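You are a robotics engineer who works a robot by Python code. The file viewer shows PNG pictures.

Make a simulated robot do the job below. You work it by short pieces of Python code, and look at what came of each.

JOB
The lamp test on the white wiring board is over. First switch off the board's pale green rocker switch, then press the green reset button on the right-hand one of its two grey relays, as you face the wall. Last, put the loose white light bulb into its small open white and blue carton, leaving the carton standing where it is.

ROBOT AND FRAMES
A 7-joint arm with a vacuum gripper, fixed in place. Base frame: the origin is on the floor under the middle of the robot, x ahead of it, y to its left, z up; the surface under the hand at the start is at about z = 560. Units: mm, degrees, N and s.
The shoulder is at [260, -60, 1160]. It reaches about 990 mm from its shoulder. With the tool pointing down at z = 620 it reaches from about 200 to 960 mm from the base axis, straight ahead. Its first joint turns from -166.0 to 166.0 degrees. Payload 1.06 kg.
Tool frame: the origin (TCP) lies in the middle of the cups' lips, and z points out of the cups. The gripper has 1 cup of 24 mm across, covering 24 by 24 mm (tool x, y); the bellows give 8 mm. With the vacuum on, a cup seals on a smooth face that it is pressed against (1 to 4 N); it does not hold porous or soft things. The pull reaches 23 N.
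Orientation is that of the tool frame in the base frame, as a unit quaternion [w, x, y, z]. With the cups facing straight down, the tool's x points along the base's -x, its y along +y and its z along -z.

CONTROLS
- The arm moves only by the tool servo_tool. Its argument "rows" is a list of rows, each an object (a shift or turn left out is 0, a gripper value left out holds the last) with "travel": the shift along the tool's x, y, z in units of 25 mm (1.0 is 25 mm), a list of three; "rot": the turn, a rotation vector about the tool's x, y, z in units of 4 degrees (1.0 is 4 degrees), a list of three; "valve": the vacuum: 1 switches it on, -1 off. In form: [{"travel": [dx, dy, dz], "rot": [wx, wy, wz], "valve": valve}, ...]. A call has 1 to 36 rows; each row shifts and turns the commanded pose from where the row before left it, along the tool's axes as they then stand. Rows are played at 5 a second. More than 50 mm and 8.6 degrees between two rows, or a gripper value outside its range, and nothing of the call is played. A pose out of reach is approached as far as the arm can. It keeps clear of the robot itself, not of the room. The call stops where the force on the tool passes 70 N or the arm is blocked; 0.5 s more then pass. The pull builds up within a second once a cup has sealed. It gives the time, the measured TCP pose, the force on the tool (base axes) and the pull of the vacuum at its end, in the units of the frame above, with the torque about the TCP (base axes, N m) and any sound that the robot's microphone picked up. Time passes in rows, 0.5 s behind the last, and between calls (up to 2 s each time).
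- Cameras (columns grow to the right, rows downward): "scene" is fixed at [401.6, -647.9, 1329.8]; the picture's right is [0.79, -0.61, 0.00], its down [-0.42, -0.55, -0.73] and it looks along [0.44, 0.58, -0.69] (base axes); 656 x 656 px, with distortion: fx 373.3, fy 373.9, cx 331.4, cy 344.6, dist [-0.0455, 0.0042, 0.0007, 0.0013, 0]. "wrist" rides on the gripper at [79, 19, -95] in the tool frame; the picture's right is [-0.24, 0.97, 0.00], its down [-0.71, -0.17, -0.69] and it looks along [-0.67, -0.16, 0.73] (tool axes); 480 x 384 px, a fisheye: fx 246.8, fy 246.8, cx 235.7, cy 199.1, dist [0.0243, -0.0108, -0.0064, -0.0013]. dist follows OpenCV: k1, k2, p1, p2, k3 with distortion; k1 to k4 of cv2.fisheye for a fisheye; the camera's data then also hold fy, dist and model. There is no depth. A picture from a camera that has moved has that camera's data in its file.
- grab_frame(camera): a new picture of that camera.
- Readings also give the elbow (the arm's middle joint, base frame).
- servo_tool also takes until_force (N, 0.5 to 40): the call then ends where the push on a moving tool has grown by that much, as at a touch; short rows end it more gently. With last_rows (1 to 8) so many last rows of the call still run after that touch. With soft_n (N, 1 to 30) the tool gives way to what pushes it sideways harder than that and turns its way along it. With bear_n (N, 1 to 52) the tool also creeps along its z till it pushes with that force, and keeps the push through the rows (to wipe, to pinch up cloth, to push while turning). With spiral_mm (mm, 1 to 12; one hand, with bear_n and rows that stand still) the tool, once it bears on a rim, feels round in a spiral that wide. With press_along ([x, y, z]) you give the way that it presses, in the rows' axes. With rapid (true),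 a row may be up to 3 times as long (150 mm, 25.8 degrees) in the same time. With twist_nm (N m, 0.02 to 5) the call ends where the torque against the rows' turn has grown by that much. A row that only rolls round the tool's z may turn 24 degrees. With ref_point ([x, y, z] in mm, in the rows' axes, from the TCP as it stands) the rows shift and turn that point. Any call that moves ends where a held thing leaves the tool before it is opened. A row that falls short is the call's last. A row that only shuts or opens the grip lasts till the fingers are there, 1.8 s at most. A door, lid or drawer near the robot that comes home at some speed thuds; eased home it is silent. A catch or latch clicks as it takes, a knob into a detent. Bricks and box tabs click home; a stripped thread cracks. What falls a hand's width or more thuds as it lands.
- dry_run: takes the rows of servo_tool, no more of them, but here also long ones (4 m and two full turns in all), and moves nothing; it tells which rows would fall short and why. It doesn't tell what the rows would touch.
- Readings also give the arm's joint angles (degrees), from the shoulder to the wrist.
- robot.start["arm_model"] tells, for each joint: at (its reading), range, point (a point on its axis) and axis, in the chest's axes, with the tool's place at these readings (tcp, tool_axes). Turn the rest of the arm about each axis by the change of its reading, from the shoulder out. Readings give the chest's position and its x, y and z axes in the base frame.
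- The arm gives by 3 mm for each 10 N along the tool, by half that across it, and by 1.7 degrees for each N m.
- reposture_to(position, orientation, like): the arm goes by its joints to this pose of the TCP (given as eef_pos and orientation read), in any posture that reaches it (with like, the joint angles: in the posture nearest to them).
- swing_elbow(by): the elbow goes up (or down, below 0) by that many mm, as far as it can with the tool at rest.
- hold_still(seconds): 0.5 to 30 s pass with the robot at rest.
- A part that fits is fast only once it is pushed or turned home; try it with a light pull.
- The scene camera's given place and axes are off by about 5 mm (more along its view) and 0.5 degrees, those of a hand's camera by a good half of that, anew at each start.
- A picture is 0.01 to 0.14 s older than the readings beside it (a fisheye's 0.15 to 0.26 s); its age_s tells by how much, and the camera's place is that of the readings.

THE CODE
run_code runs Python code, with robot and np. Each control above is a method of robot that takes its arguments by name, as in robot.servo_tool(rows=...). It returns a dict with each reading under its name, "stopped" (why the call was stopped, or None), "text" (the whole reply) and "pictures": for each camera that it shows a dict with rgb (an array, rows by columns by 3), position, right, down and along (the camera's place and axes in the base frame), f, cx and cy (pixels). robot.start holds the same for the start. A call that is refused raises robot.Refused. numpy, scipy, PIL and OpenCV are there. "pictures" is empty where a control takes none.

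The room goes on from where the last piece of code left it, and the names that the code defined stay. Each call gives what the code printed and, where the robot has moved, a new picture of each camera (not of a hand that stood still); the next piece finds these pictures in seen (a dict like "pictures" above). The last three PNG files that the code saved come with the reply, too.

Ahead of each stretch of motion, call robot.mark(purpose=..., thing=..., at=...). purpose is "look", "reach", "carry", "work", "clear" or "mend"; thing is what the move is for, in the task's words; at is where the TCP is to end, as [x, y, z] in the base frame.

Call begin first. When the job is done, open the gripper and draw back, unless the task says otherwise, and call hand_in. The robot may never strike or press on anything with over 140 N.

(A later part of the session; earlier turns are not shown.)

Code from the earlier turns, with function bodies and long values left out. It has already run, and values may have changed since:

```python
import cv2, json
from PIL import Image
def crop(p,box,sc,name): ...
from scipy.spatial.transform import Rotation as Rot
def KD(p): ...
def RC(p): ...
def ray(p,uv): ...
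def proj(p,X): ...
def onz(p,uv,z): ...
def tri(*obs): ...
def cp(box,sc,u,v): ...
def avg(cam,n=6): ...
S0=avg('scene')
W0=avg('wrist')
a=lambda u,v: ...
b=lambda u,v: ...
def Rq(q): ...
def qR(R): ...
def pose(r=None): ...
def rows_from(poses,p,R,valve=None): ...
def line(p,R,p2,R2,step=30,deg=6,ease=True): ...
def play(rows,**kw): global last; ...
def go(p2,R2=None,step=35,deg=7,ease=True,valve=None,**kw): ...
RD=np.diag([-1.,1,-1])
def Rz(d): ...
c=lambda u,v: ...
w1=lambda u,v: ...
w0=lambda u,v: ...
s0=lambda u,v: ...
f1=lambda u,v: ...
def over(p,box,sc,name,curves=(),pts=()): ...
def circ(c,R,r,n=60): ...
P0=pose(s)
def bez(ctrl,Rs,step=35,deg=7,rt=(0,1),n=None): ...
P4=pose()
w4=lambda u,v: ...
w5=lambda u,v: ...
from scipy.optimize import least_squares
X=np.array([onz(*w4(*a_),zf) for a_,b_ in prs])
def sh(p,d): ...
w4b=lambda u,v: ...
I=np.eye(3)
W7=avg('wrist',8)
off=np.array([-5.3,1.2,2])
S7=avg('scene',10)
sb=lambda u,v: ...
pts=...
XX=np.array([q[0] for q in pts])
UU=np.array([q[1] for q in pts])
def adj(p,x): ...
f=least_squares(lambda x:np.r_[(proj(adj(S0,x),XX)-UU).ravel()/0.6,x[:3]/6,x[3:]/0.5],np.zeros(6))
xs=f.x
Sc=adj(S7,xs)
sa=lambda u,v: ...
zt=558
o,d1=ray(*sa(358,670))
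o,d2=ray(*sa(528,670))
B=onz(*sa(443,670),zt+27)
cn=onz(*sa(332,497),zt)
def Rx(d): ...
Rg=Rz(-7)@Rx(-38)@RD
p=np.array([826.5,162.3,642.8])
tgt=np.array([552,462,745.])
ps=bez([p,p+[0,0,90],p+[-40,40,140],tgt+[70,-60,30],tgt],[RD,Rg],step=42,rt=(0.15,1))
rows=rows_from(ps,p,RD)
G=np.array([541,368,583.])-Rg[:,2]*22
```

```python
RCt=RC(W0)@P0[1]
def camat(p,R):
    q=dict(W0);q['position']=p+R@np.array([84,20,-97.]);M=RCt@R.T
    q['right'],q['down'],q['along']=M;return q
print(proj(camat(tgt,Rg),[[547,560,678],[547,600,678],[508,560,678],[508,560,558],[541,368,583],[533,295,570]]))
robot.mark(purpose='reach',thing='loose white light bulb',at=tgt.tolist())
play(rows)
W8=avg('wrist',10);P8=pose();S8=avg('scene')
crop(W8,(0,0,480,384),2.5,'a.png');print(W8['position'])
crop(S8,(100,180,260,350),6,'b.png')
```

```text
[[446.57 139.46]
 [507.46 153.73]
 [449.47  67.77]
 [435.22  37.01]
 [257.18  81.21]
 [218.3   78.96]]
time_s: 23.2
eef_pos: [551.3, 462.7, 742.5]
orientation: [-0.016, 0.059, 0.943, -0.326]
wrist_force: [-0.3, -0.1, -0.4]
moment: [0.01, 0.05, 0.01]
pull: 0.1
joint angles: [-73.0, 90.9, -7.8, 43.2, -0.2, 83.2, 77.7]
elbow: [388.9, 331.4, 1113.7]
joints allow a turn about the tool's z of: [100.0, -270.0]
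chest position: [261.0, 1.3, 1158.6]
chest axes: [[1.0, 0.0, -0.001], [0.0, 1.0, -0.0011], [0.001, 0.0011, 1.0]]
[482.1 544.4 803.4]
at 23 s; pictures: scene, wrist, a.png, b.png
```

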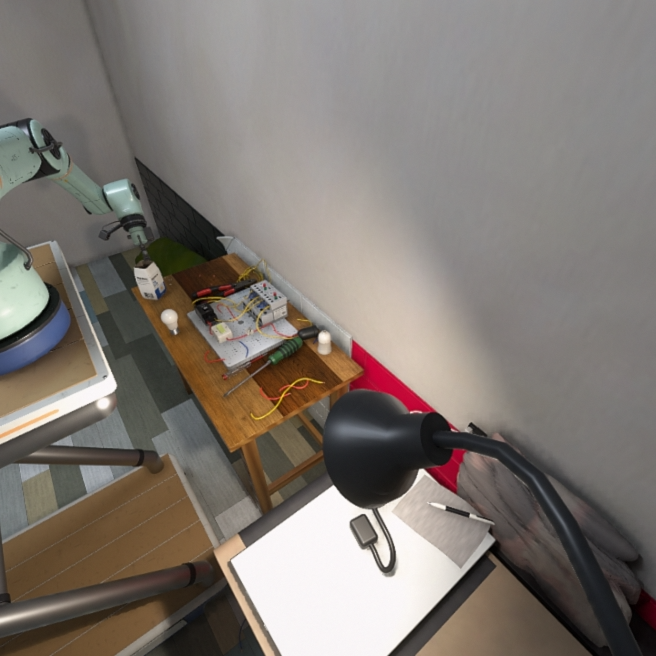

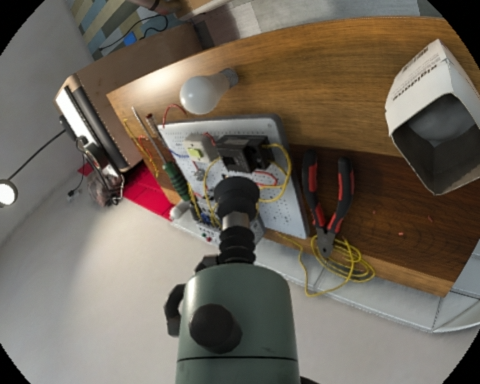

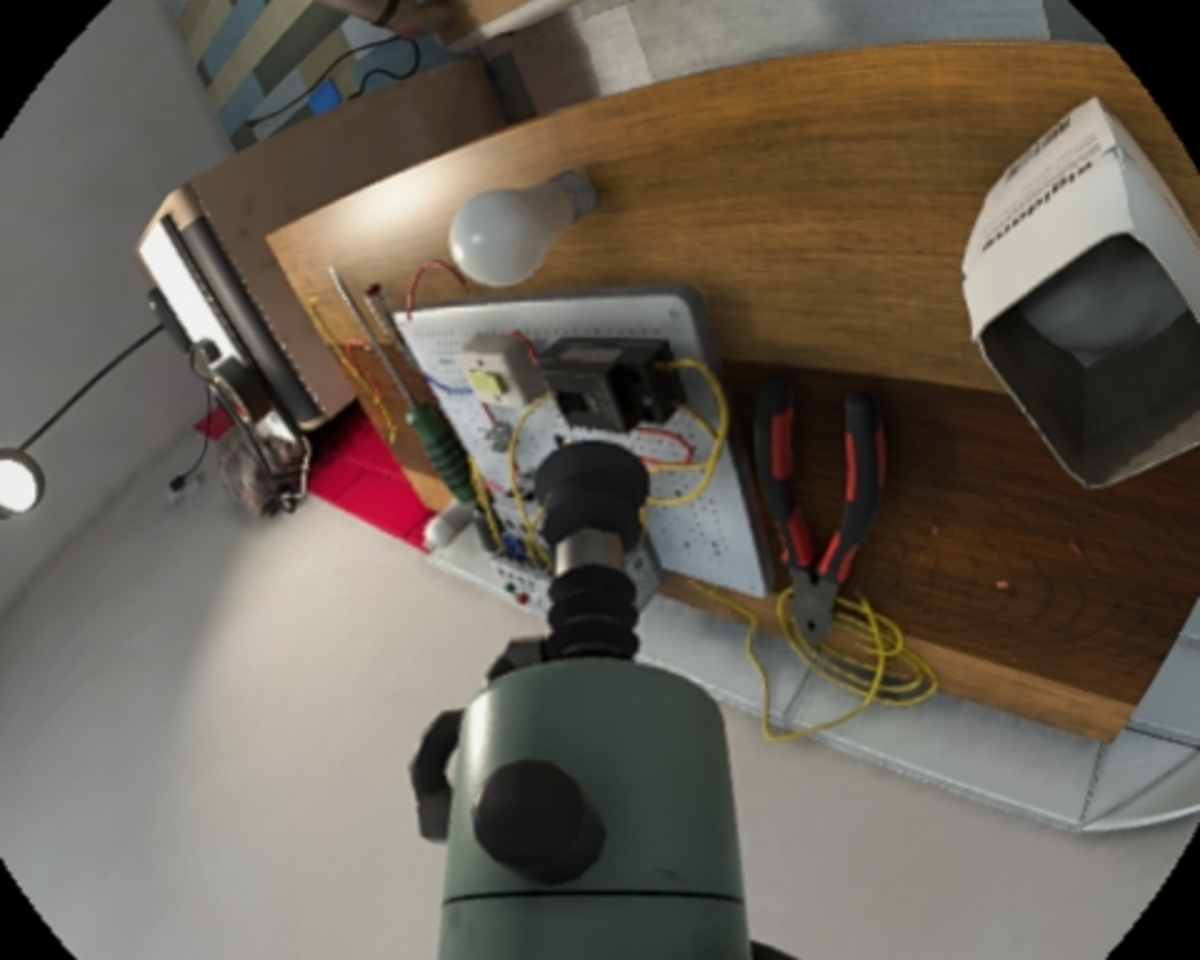

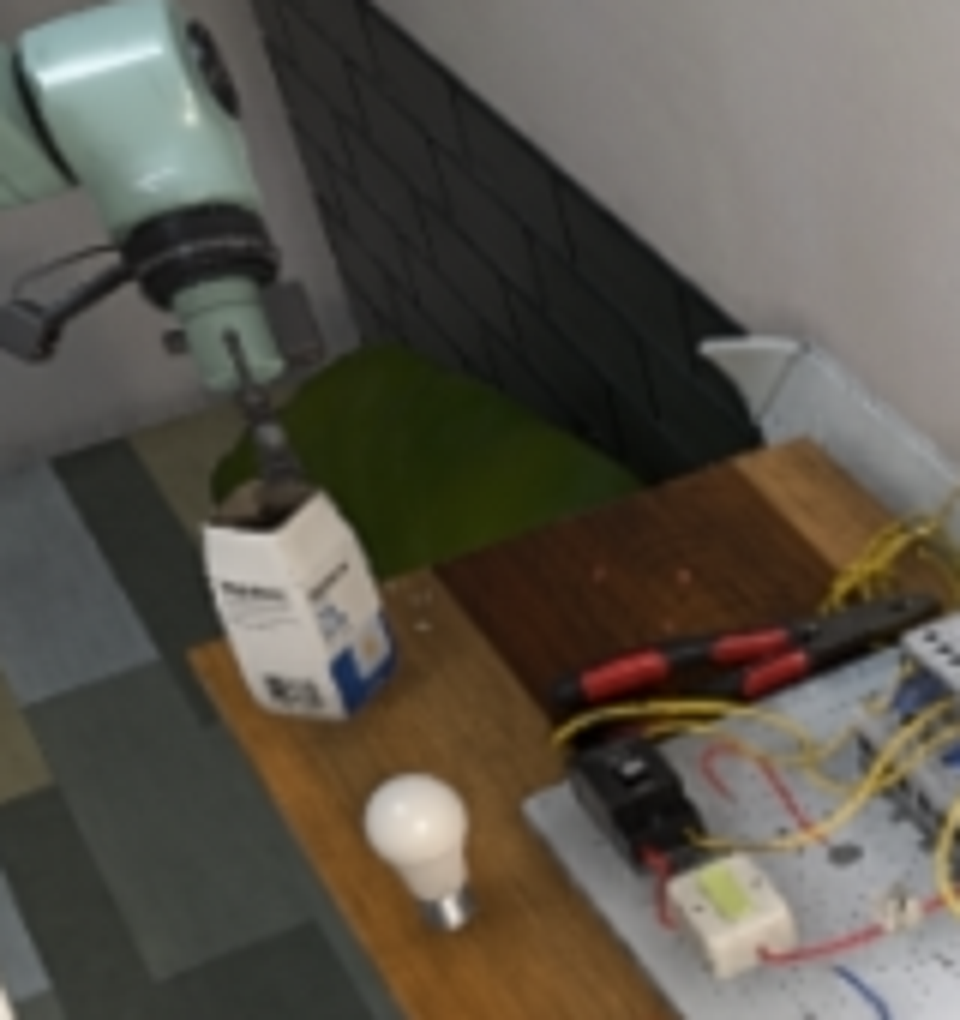

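```python
W8=avg('wrist',16)
def cor(W,R,t=np.array([5.3,1.2,-2])): return sh(W,R@t)
W8c=cor(W8,P8[1])
def gam(p,g=0.55):
    q=dict(p);q['rgb']=(255*(p['rgb']/255.)**g).astype(np.uint8);return q
crop(gam(W8),(370,30,480,205),6,'a.png')
crop(W8,(170,55,250,125),12,'b.png')
crop(S7,(152,302,188,340),26,'c.png')
f8=lambda u,v:(W8c,cp((0,0),2.5,u,v))
print('globe',tri(f8(498,238),sa(443,670)))
print('cap',tri(f8(575,195),sa(500,822)))
print('rocker',onz(*f8(487,382),598),'tabcorner',onz(*f8(1112,744),558),onz(Sc,cp((100,180),6,808,438),558), onz(*f8(266,236),558),onz(Sc,cp((120,230),4,441,874),558))
print('board screw',onz(*f8(674,314),572),onz(*f1(1013,124),570)+off)
```

```text
globe (array([533.8, 314.6, 624. ]), [0.3, 0.3])
cap (array([534.3, 313.4, 564.4]), [0.4, 0.4])
rocker [642.16 205.35 598.  ] tabcorner [897.43 648.36 558.  ] [900.2  645.05 558.  ] [ 489.8  -150.68  558.  ] [ 493.01 -151.45  558.  ]
board screw [603.67 358.56 572.  ] [604.45 363.32 572.  ]
at 23 s; pictures: a.png, b.png, c.png
```

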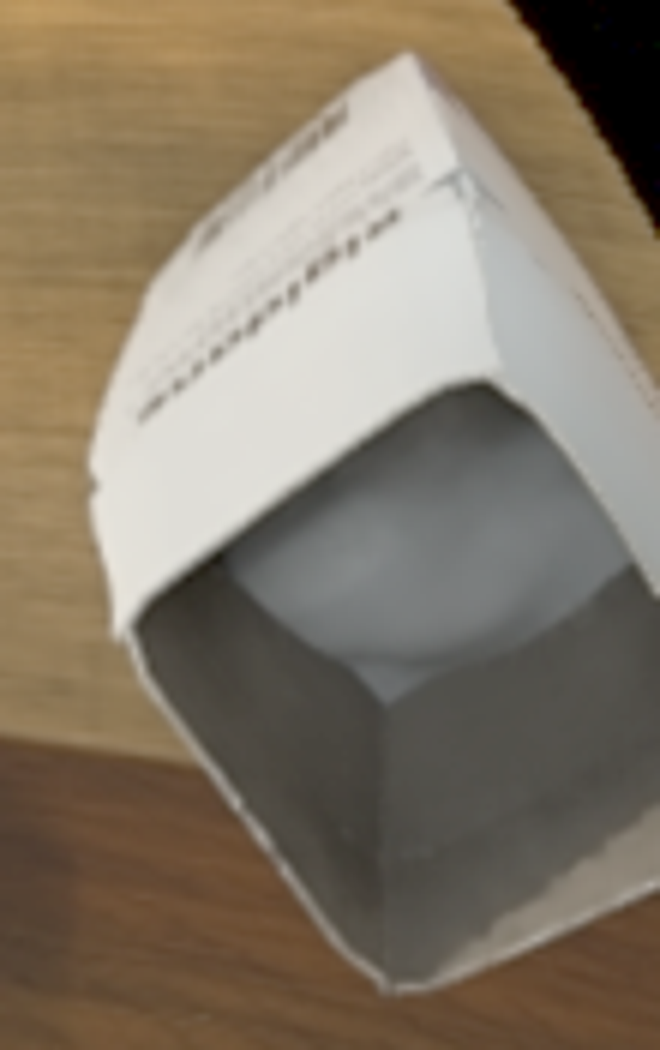

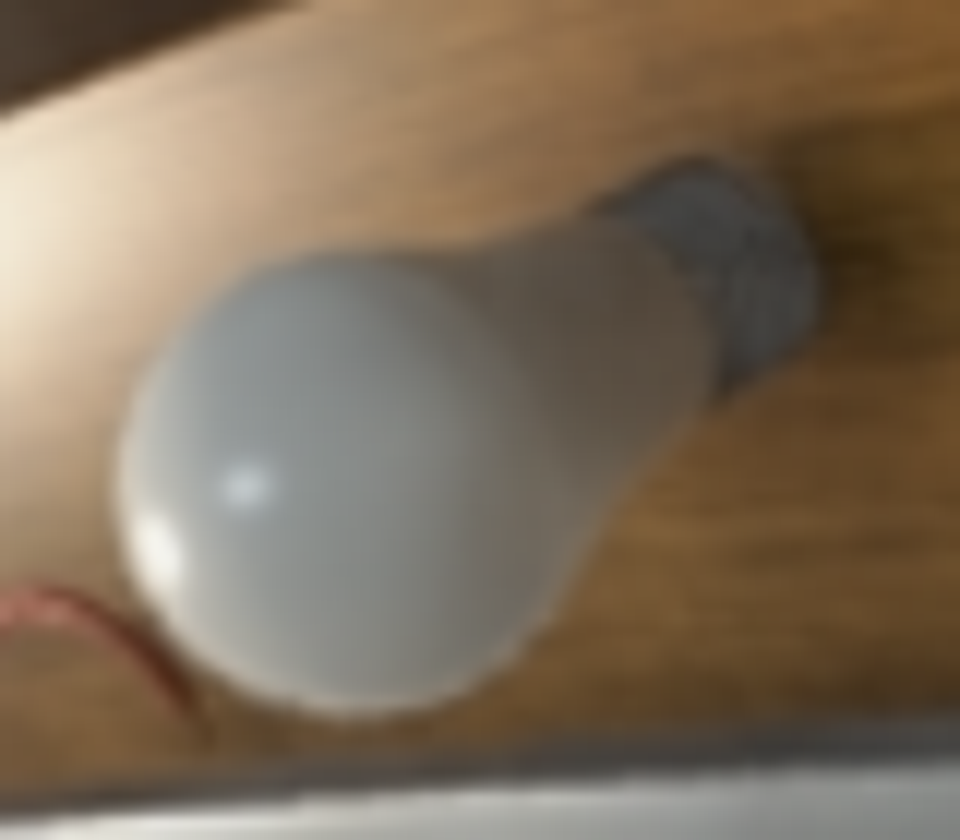

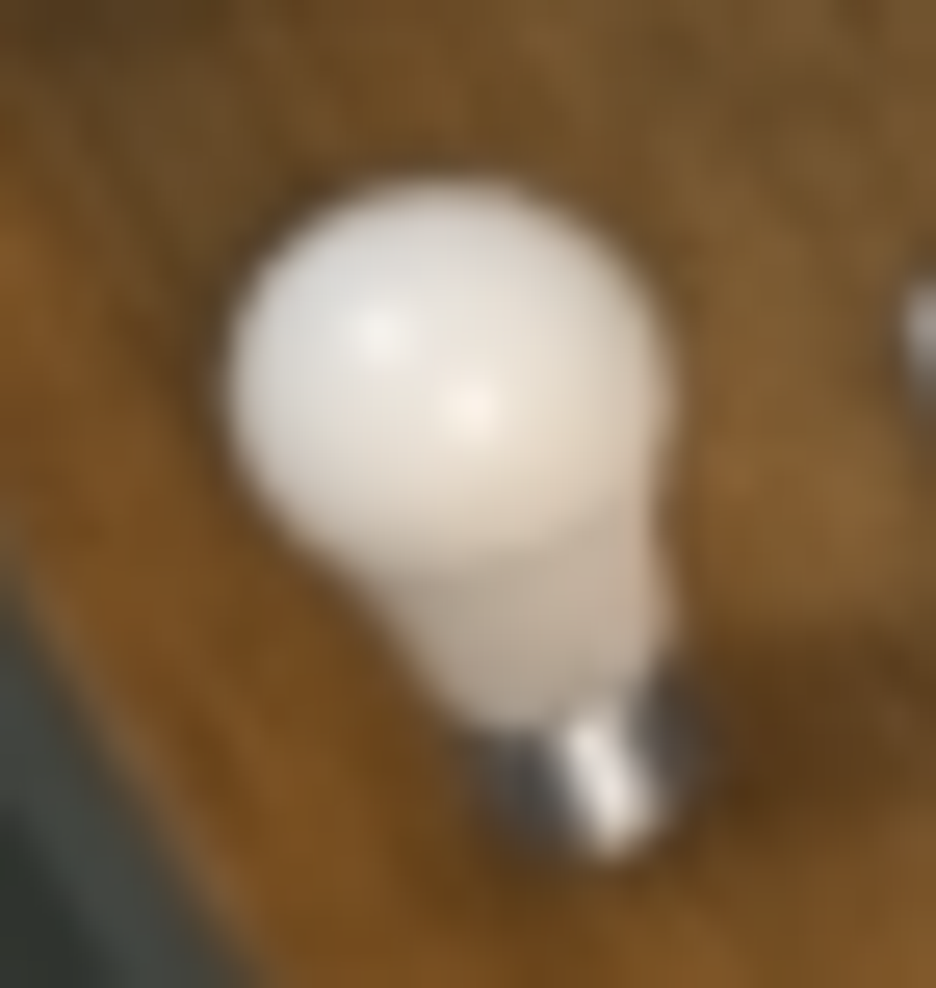

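```python
k8=lambda u,v:(W8c,cp((370,30),6,u,v))
print('rim -y',tri(k8(122,632),sa(212,188)))
print('rim -x',tri(k8(492,374),sa(92,176)))
print('rim +x',tri(k8(392,995),sa(285,112)))
print('base -x',tri(k8(410,52),sa(183,485)),onz(*k8(410,52),558))
print('fold -x',tri(k8(462,178),sa(100,275)),'fold -y',tri(k8(93,482),sa(247,290)))
for z in (558,565,575,590,620,650): print(z,'inner +x',onz(*k8(388,708),z),'fold',onz(*k8(385,857),z),'base-y',onz(*k8(150,285),z))
rim8=[(135,625),(170,590),(230,540),(330,468),(445,388),(480,380),(530,412),(570,470),(620,550),(655,600),(655,885),(560,928),(440,988),(392,993),(340,945),(280,860),(210,760),(150,675)]
for z in (670,678):
    print(np.array([onz(*k8(*uv),z) for uv in rim8]))
def sphere(W,uvs):
    D=np.array([ray(W,uv)[1] for uv in uvs]);n=np.linalg.lstsq(D,np.ones(len(D)),rcond=None)[0]
    ca=1/np.linalg.norm(n);return np.array(W['position']),n*ca,np.sqrt(1-ca*ca)
o,d,sn=sphere(W8c,[cp((170,55),12,*uv) for uv in [(112,490),(135,385),(200,300),(330,248),(140,605),(230,688),(360,720),(480,680)]])
Bc=np.array([533.8,314.6,624]);print(o+d*((Bc-o)@d),sn*np.linalg.norm(Bc-o))
```

```text
rim -y (array([547.2, 526.8, 678.4]), [0.6, 0.6])
rim -x (array([518.4, 560. , 677.9]), [0.0, 0.0])
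rim +x (array([581.6, 557.7, 679.3]), [0.1, 0.1])
base -x (array([508.5, 561.3, 556.9]), [0.2, 0.2]) [508.56 561.24 558.  ]
fold -x (array([509.5, 560.7, 643.1]), [0.3, 0.3]) fold -y (array([546. , 518.4, 645. ]), [0.4, 0.4])
558 inner +x [620.1  557.56 558.  ] fold [651.17 560.99 558.  ] base-y [548.78 514.97 558.  ]
565 inner +x [616.04 557.27 565.  ] fold [646.22 560.6  565.  ] base-y [546.74 515.88 565.  ]
575 inner +x [610.23 556.85 575.  ] fold [639.15 560.04 575.  ] base-y [543.83 517.19 575.  ]
590 inner +x [601.51 556.22 590.  ] fold [628.54 559.2  590.  ] base-y [539.47 519.16 590.  ]
620 inner +x [584.09 554.95 620.  ] fold [607.33 557.52 620.  ] base-y [530.73 523.09 620.  ]
650 inner +x [566.66 553.69 650.  ] fold [586.12 555.84 650.  ] base-y [521.99 527.02 650.  ]
[[550.14 526.69 670.  ]
 [545.91 530.25 670.  ]
 [540.   536.17 670.  ]
 [531.74 545.69 670.  ]
 [522.91 556.38 670.  ]
 [521.73 559.65 670.  ]
 [523.85 564.48 670.  ]
 [528.43 568.65 670.  ]
 [534.88 574.34 670.  ]
 [538.86 578.57 670.  ]
 [568.28 584.86 670.  ]
 [575.94 575.5  670.  ]
 [586.92 563.77 670.  ]
 [589.01 558.46 670.  ]
 [584.15 551.48 670.  ]
 [574.84 543.42 670.  ]
 [564.25 534.9  670.  ]
 [555.49 528.27 670.  ]]
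[[545.79 527.92 678.  ]
 [541.81 531.26 678.  ]
 [536.25 536.83 678.  ]
 [528.48 545.78 678.  ]
 [520.18 555.84 678.  ]
 [519.06 558.91 678.  ]
 [521.06 563.45 678.  ]
 [525.37 567.37 678.  ]
 [531.43 572.72 678.  ]
 [535.18 576.7  678.  ]
 [562.84 582.61 678.  ]
 [570.05 573.82 678.  ]
 [580.37 562.78 678.  ]
 [582.34 557.78 678.  ]
 [577.77 551.23 678.  ]
 [569.02 543.65 678.  ]
 [559.05 535.64 678.  ]
 [550.82 529.39 678.  ]]
[533.39 314.55 623.94] 23.532786557517625
at 23 s; pictures: none, as the robot has not moved
```

```python
def ortho(W,c,half,z,sc=10):
    n=int(2*half*sc);g=(np.arange(n)-n/2+.5)/sc
    Y,Xg=np.meshgrid(c[1]+g,c[0]+g)
    uv=proj(W,np.c_[Xg.ravel(),Y.ravel(),np.full(n*n,z)]).reshape(n,n,2).astype(np.float32)
    return cv2.remap(W['rgb'],uv[...,0],uv[...,1],cv2.INTER_CUBIC)
W8=avg('wrist',30);W8c=cor(W8,P8[1])
im=ortho(gam(W8c),(549.5,559.5),50,678.5).copy()
cv2.circle(im,(500,500),235,(255,0,0),1);Image.fromarray(im).save('a.png')
q=dict(W8);q['rgb']=np.clip((W8['rgb'].astype(float)-15)*3.6,0,255).astype(np.uint8)
crop(q,(385,85,480,200),9,'b.png')
crop(gam(S7,0.8),(128,254,172,304),20,'c.png')
```

```text
at 23 s; pictures: a.png, b.png, c.png
```

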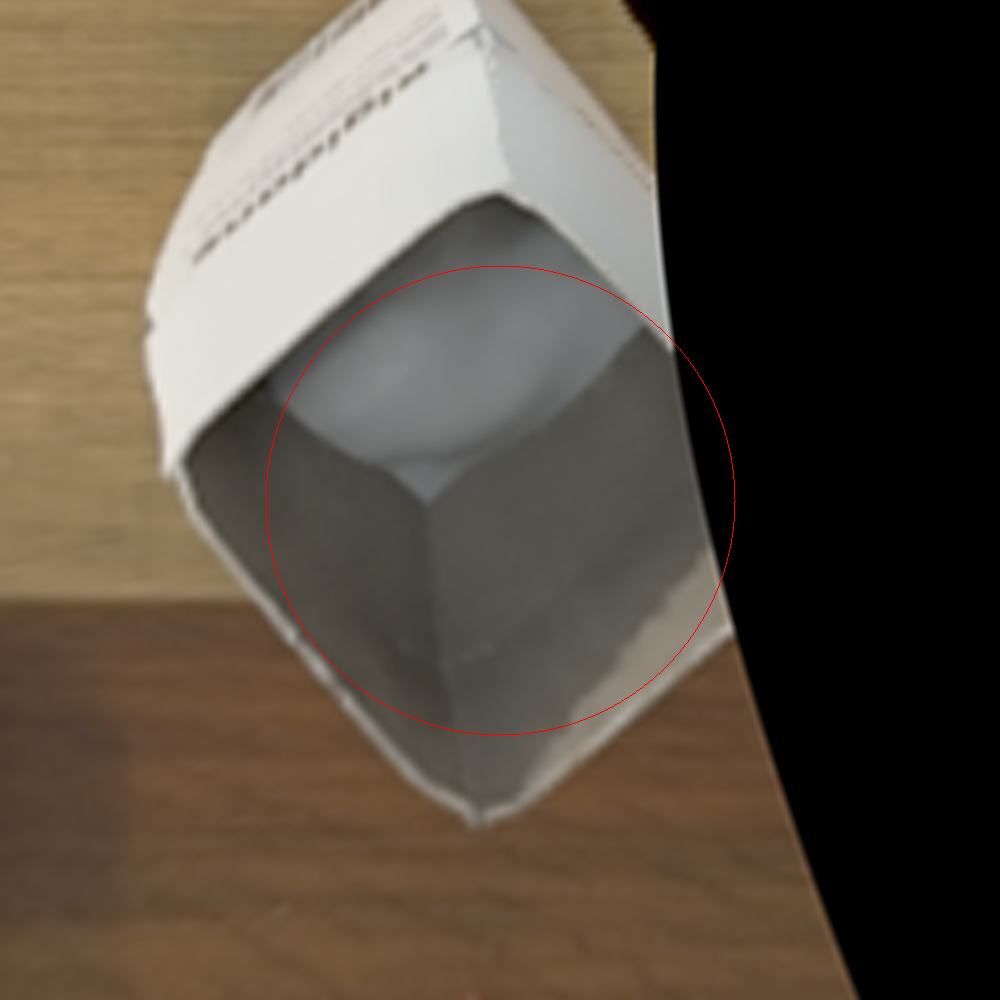

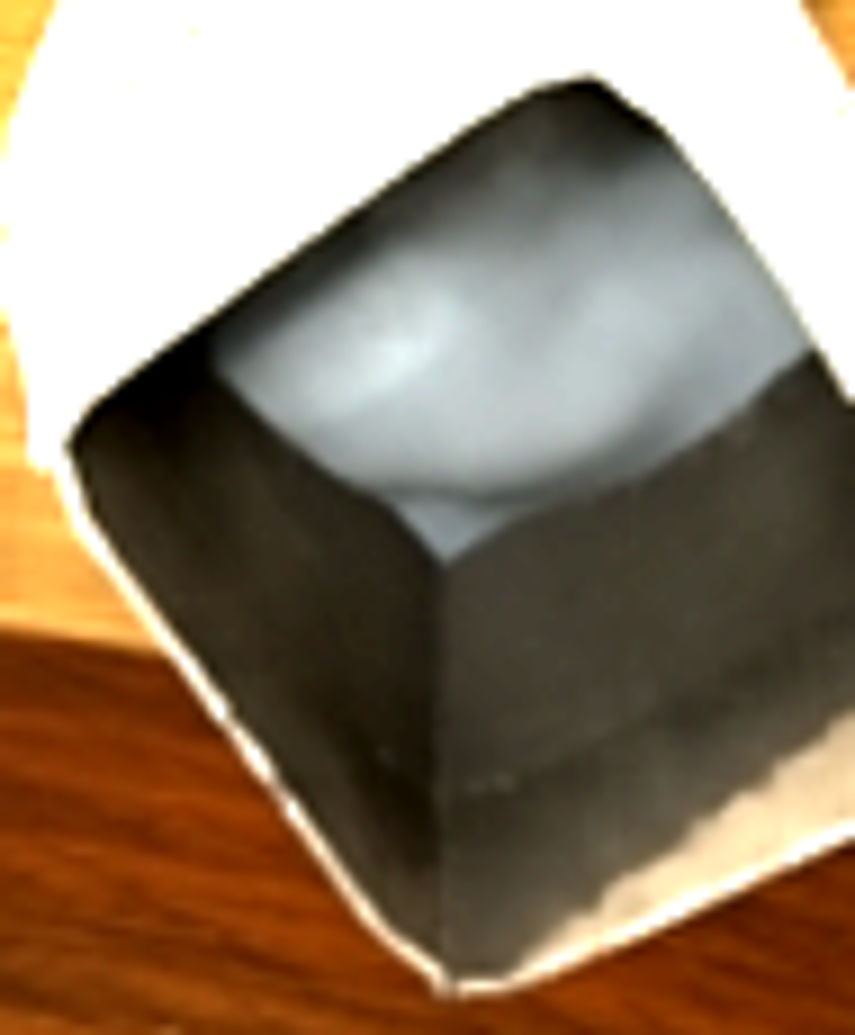

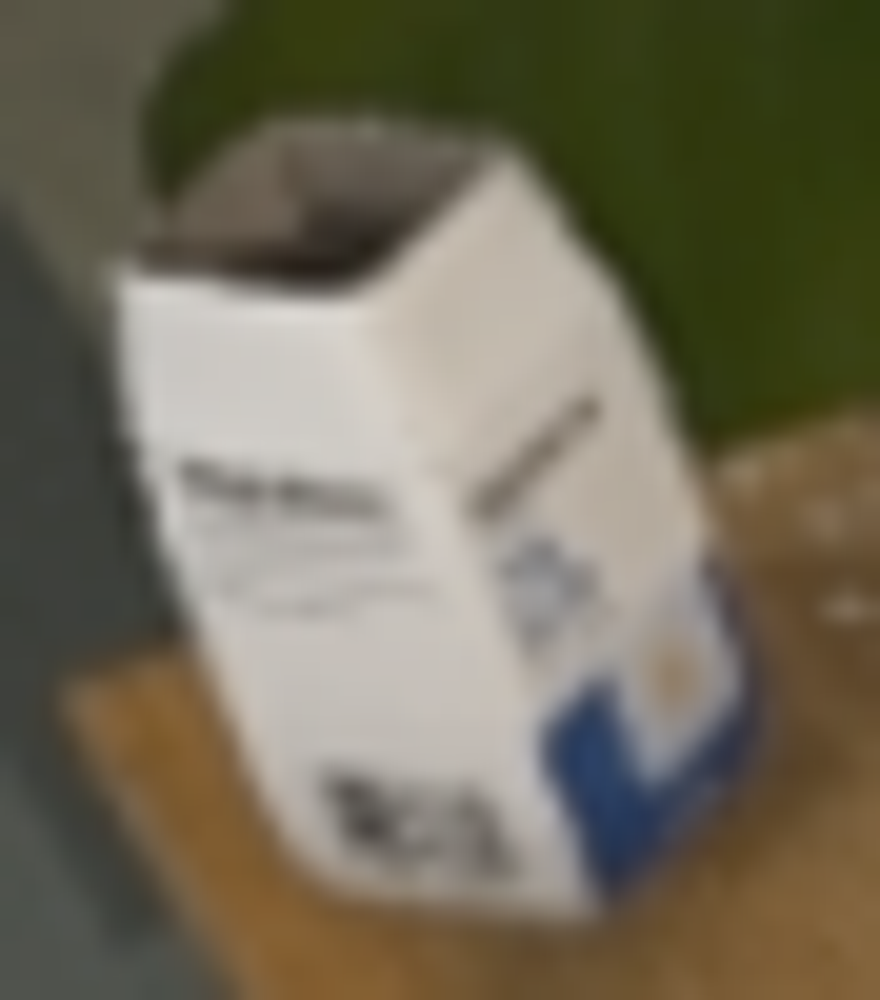

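```python
p=tgt.copy();t2=np.array([533.6,314.6,672])
ps=bez([p,t2+[4,35,50],t2],[Rg,RD],step=35,deg=7)
robot.mark(purpose='reach',thing='loose white light bulb',at=t2.tolist())
play(rows_from(ps,p,Rg));cmd=t2.copy()
W9=avg('wrist',10);P9=pose();S9=avg('scene',10);W9c=cor(W9,P9[1])
crop(W9,(170,80,310,240),6,'a.png');print(W9['position'])
over(adj(S9,xs),(135,275,195,340),15,'b.png',[circ(P9[0],P9[1],12),[Bc+[0,0,-66],Bc+[0,0,120]]])
```

```text
time_s: 25.3
eef_pos: [535.6, 315.9, 670.3]
orientation: [0.005, 0.001, 1.0, 0.001]
wrist_force: [0.3, 0.1, 0.1]
moment: [0.03, -0.04, -0.01]
pull: 0.2
joint angles: [-63.4, 74.6, -1.3, 101.7, 12.5, 3.5, 50.8]
elbow: [445.6, 304.2, 1230.8]
joints allow a turn about the tool's z of: [170.0, -330.0]
chest position: [261.1, 0.9, 1158.6]
chest axes: [[1.0, 0.0, -0.001], [0.0, 1.0, -0.0008], [0.001, 0.0008, 1.0]]
[455.8 333.7 763.2]
at 25 s; pictures: scene, wrist, a.png, b.png
```

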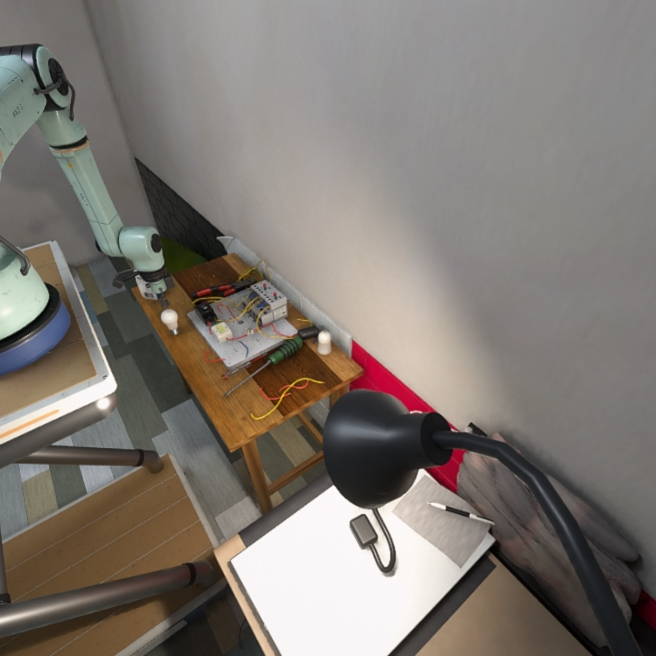

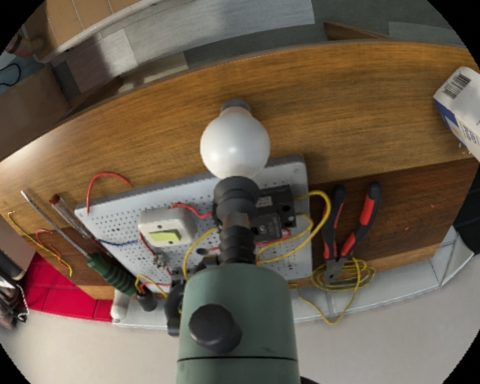

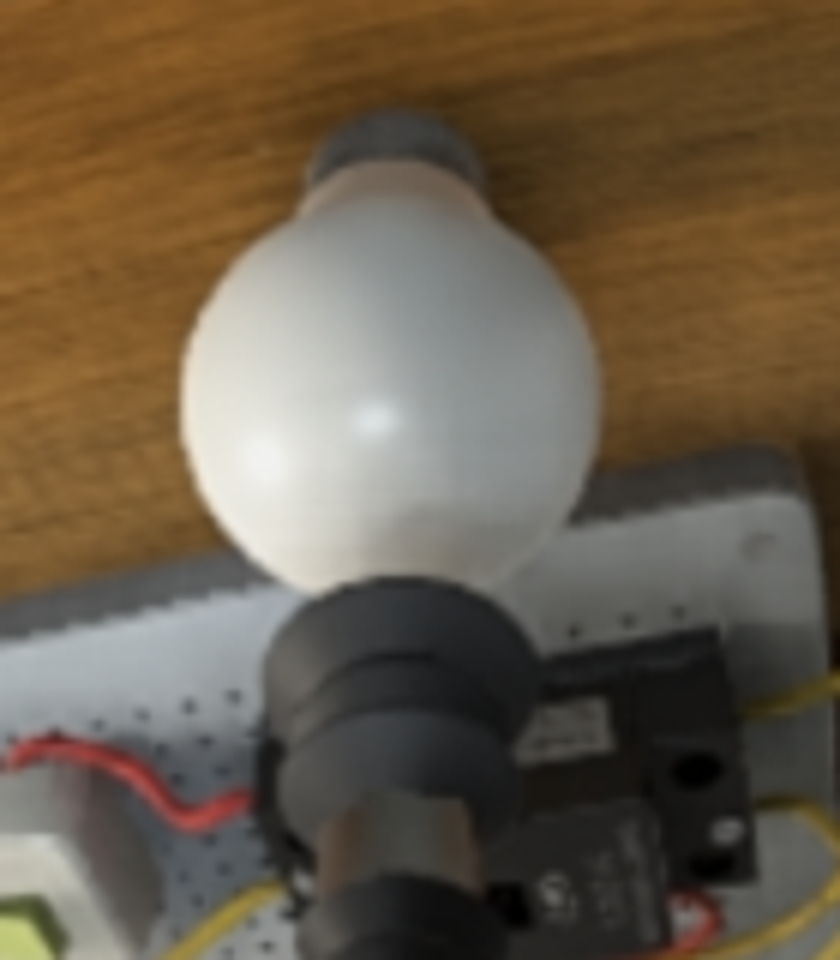

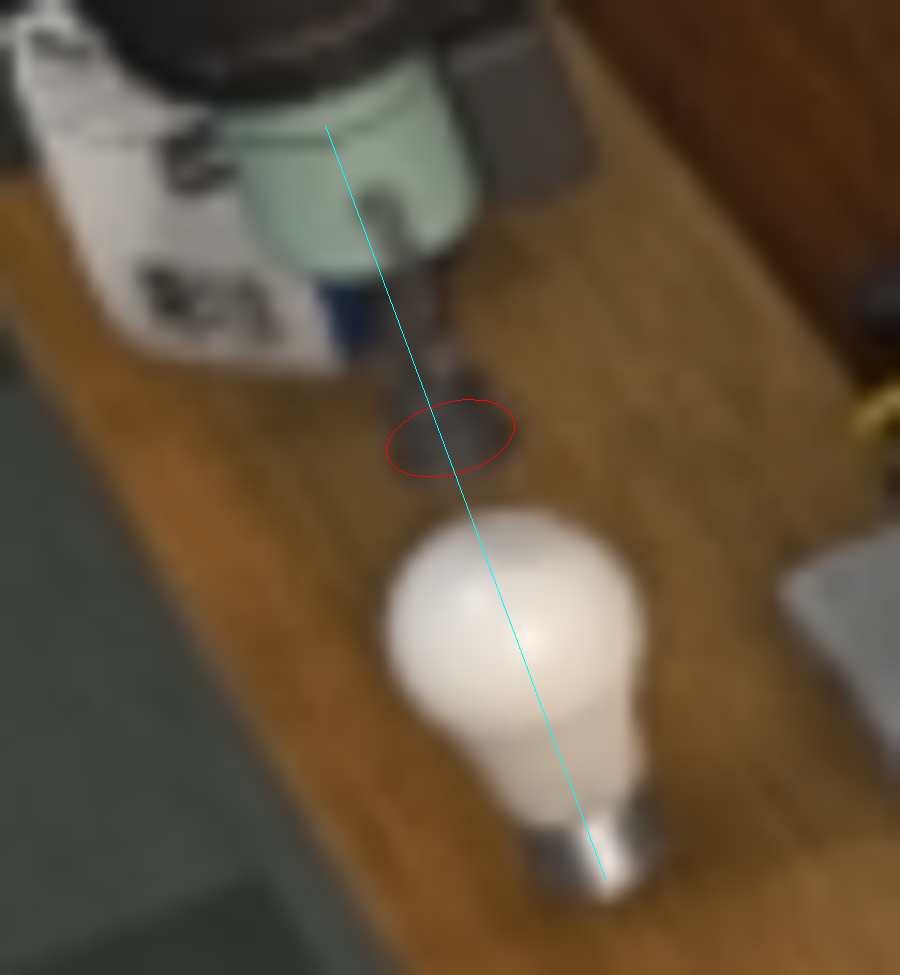

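```python
o9,d9,sn9=sphere(W9c,[cp((170,80),6,*uv) for uv in [(180,402),(202,312),(252,245),(530,245),(578,310),(601,402),(579,500),(540,557),(240,555),(200,495)]])
print(o9,d9,sn9,[o9+d9*r_/sn9 for r_ in (23,23.5,24)])
uv9=proj(W9c,o9+d9*100)[0];uv8=proj(W8c,o+d*100)[0]
print(tri((W9c,uv9),(W8c,uv8)),tri((W9c,uv9),(W8c,uv8),sa(443,670)))
print('tcp by cam',W9['position']-P9[1]@[78.8,19,-95.2], onz(W9c,(236.6,193.3),670))
print('cap',onz(W9c,cp((170,80),6,396,188),558))
print(RC(W9)@P9[1]-RCt)
```

```text
[450.48 334.91 765.15] [ 0.51 -0.13 -0.85] 0.14118145055732062 [array([533.62, 314.19, 626.59]), array([535.42, 313.74, 623.57]), array([537.23, 313.29, 620.56])]
(array([534.2, 314.1, 624.1]), [0.8, 0.8]) (array([534.1, 314.2, 624.3]), [0.8, 0.8, 0.1])
tcp by cam [535.51 314.73 668.75] [535.06 314.9  670.  ]
cap [537.38 313.99 558.  ]
[[-0. -0.  0.]
 [-0.  0.  0.]
 [ 0. -0.  0.]]
at 25 s; pictures: none, as the robot has not moved
```

```python
robot.mark(purpose='reach',thing='loose white light bulb',at=[534,314,642])
q=[(-0.4,-0.3,-5),(-0.8,-0.6,-10),(-1,-0.8,-15),(-1,-0.8,-19)]+[(-1,-0.8,-19-1.5*i) for i in range(1,9)]
play(rows_from([(np.array(a_,float),RD) for a_ in q],np.zeros(3),RD,valve=1),until_force=2.5)
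W10=avg('wrist',6);P10=pose();W10c=cor(W10,P10[1])
crop(W10,(170,80,310,240),6,'a.png');print(W10['position'])
```

```text
time_s: 27.6
eef_pos: [533.0, 313.5, 644.0]
orientation: [0.004, 0.001, 1.0, 0.001]
wrist_force: [-0.2, -0.3, 0.3]
moment: [0.0, 0.02, 0.0]
pull: 22.8
joint angles: [-63.3, 77.9, -1.1, 99.1, 12.4, 2.8, 50.8]
elbow: [448.8, 307.6, 1208.4]
joints allow a turn about the tool's z of: [170.0, -330.0]
chest position: [260.8, -0.4, 1160.1]
chest axes: [[1.0, 0.0, -0.0008], [0.0, 1.0, -0.0006], [0.0008, 0.0006, 1.0]]
stopped in row 9: the force on the tool changed by as much as was asked; the commanded pose now lies on the row's line, as far along as the tool got
[454.6 332.5 739.3]
at 28 s; pictures: scene, wrist, a.png
```

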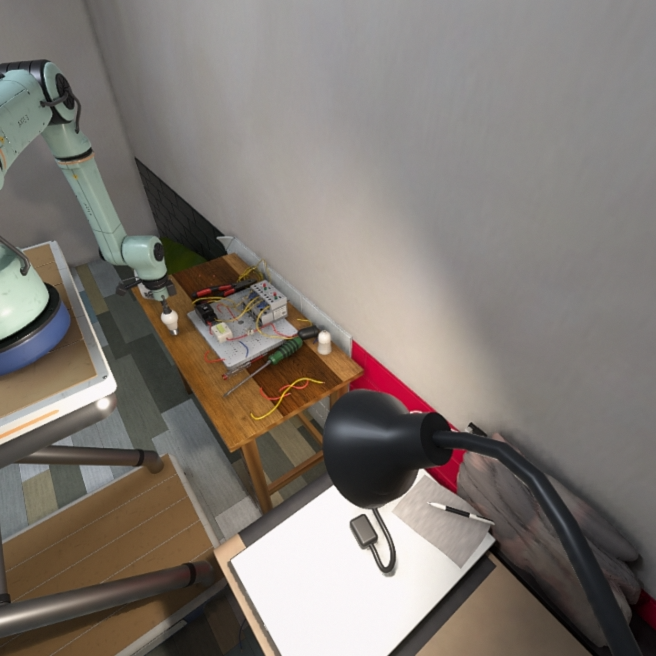

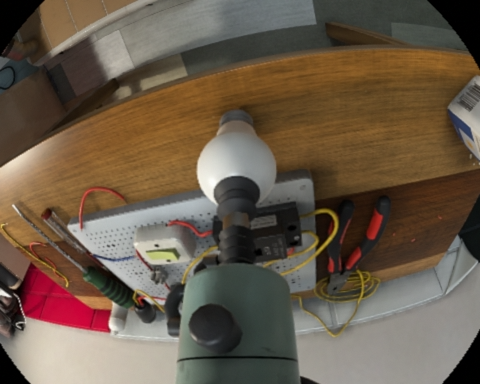

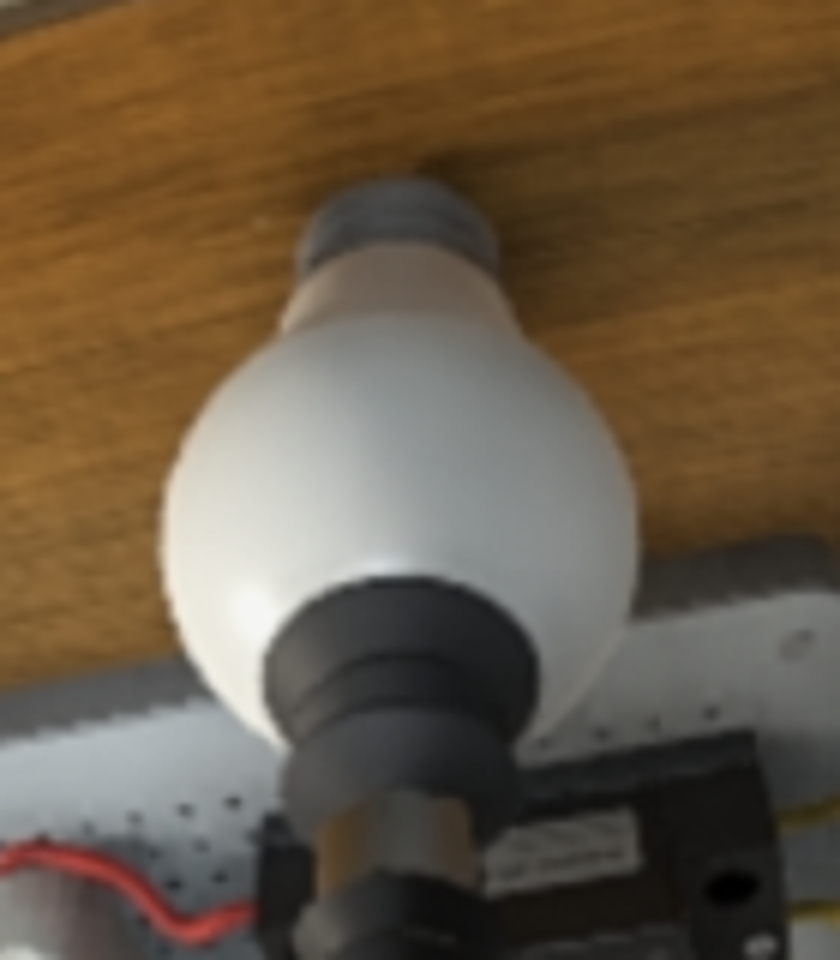

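```python
p=np.array([533.2,313.7,644.]);t3=np.array([550,559.5,780.])
ps=bez([p,p+[0,0,150],p+[4,40,190],t3+[0,-40,35],t3],[RD,RD],step=30)
for q,_ in ps: print(q)
rows=rows_from(ps,p,RD)
print(robot.dry_run(rows=rows)['text'])
assert all(q[2]-86>690 for q,_ in ps if q[1]>480)
robot.mark(purpose='carry',thing='loose white light bulb',at=t3.tolist())
play(rows)
W11=avg('wrist',16);P11=pose();W11c=cor(W11,P11[1]);S11=avg('scene',10)
crop(gam(W11,0.8),(165,50,315,230),6,'a.png');print(W11['position'])
crop(S11,(110,205,180,305),10,'b.png')
```

```text
[533.2  313.71 646.94]
[533.21 313.79 655.33]
[533.25 314.17 668.53]
[533.35 315.23 685.87]
[533.57 317.65 706.63]
[534.01 322.57 729.88]
[534.82 331.83 754.15]
[536.14 347.56 776.72]
[537.97 370.13 793.99]
[540.06 396.96 804.38]
[542.17 425.07 809.04]
[544.15 452.61 809.65]
[545.91 478.48 807.48]
[547.4  501.87 803.43]
[548.57 522.06 798.16]
[549.38 538.37 792.26]
[549.83 550.22 786.46]
[549.99 557.22 781.86]
[550.  559.5 780. ]
every row is in reach
time_s: 31.6
eef_pos: [549.4, 561.8, 783.0]
orientation: [0.004, 0.001, 1.0, 0.0]
wrist_force: [0.2, -1.0, 0.1]
moment: [-0.04, 0.0, -0.02]
pull: 23.2
joint angles: [-73.6, 75.4, -5.4, 62.6, 7.1, 42.1, 67.1]
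elbow: [380.4, 335.1, 1222.8]
joints allow a turn about the tool's z of: [120.0, -280.0]
chest position: [260.8, -0.3, 1160.1]
chest axes: [[1.0, 0.0, -0.0008], [0.0, 1.0, -0.0007], [0.0008, 0.0007, 1.0]]
[469.9 578.8 877.4]
at 32 s; pictures: scene, wrist, a.png, b.png
```

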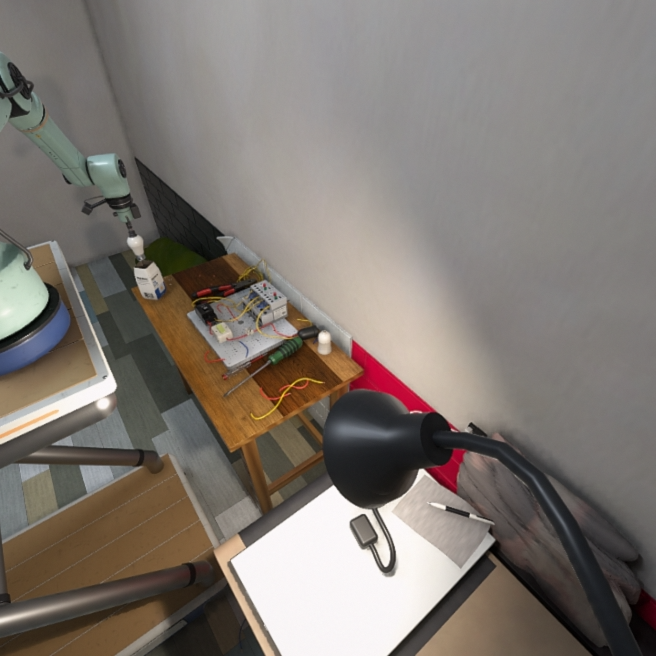

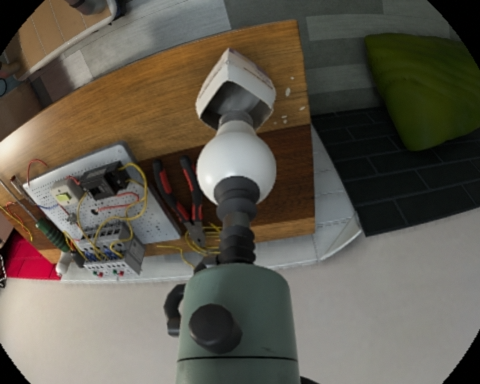

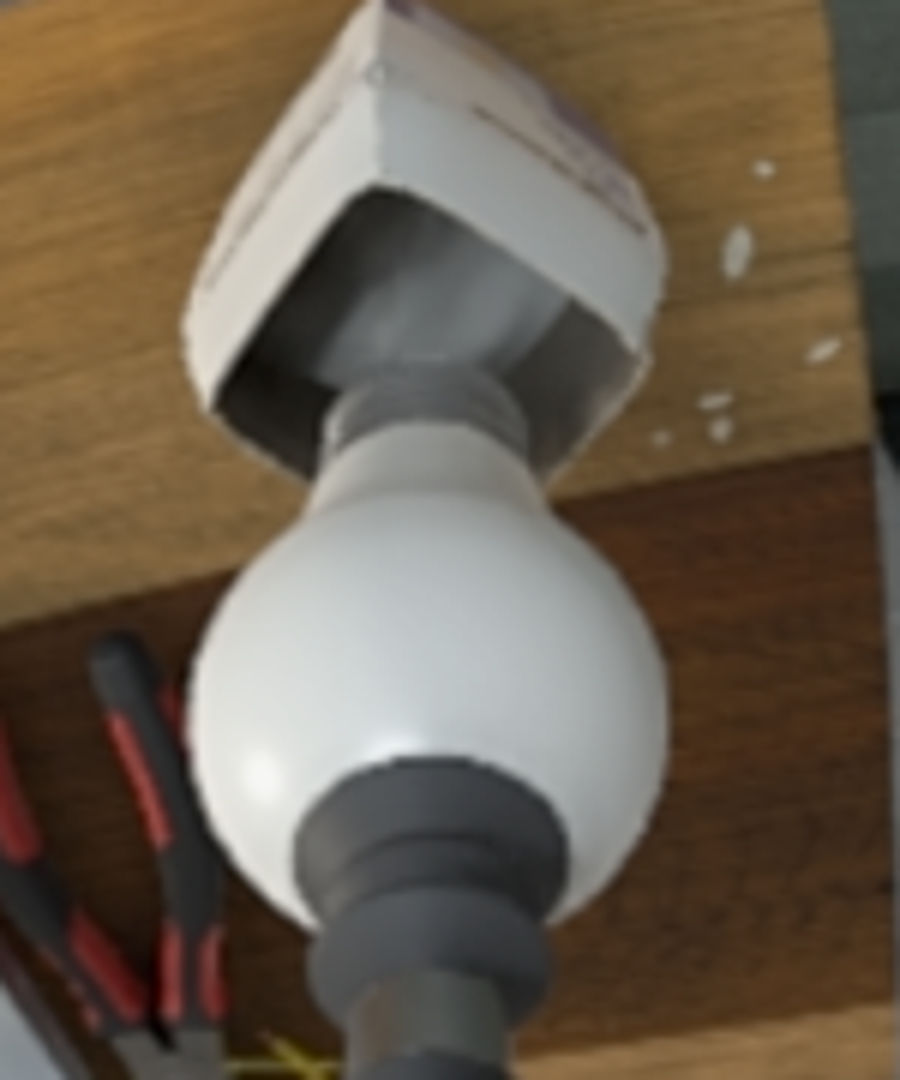

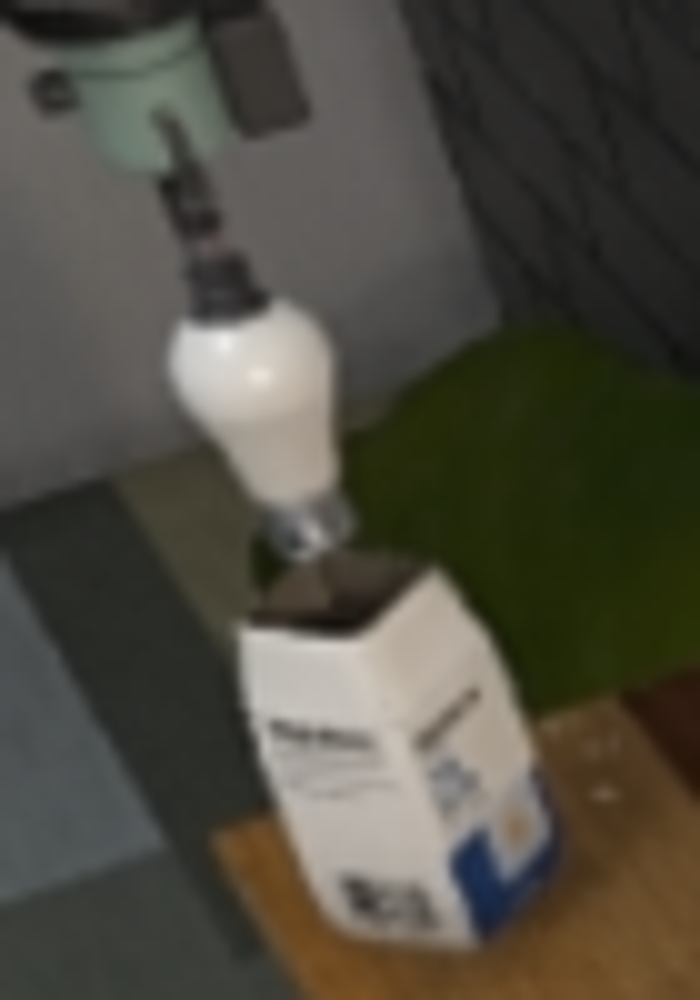

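```python
k11=lambda u,v:(W11c,cp((165,50),6,u,v))
ob,db,snb=sphere(W11c,[k11(*uv)[1] for uv in [(188,722),(210,622),(268,545),(590,545),(645,620),(668,722),(645,828),(595,893),(262,893),(212,828)]])
print([ob+db*r_/snb for r_ in (23,23.25,23.5)])
print('rim -y',tri(k11(207,408),k8(122,632),sa(212,188)),onz(*k11(207,408),678.5))
print('rim -x',tri(k11(382,180),k8(492,374),sa(92,176)),onz(*k11(382,180),678.5))
print('rim +y',onz(*k11(648,360),678.5))
Bh=ob+db*23.25/snb
im=ortho(gam(W11c),(549.5,559.5),50,678.5).copy()
cv2.circle(im,(int(500+10*(Bh[1]-559.5)),int(500+10*(Bh[0]-549.5))),233,(255,0,0),1);Image.fromarray(im).save('a.png')
S11c=adj(S11,xs)
over(S11c,(115,225,175,305),13,'b.png',[circ([Bh[0],Bh[1],678.5],I,23.3),circ(Bh,RC(S11c).T,23.3),[Bh,Bh-[0,0,200]]])
```

```text
[array([548.11, 559.73, 764.98]), array([549.02, 559.51, 763.74]), array([549.93, 559.29, 762.5 ])]
rim -y (array([547. , 526.7, 678.4]), [0.4, 0.5, 0.8]) [546.57 526.59 678.5 ]
rim -x (array([518.8, 560.1, 677.9]), [0.7, 0.3, 0.4]) [519.32 560.3  678.5 ]
rim +y [554.22 590.92 678.5 ]
at 32 s; pictures: a.png, b.png
```

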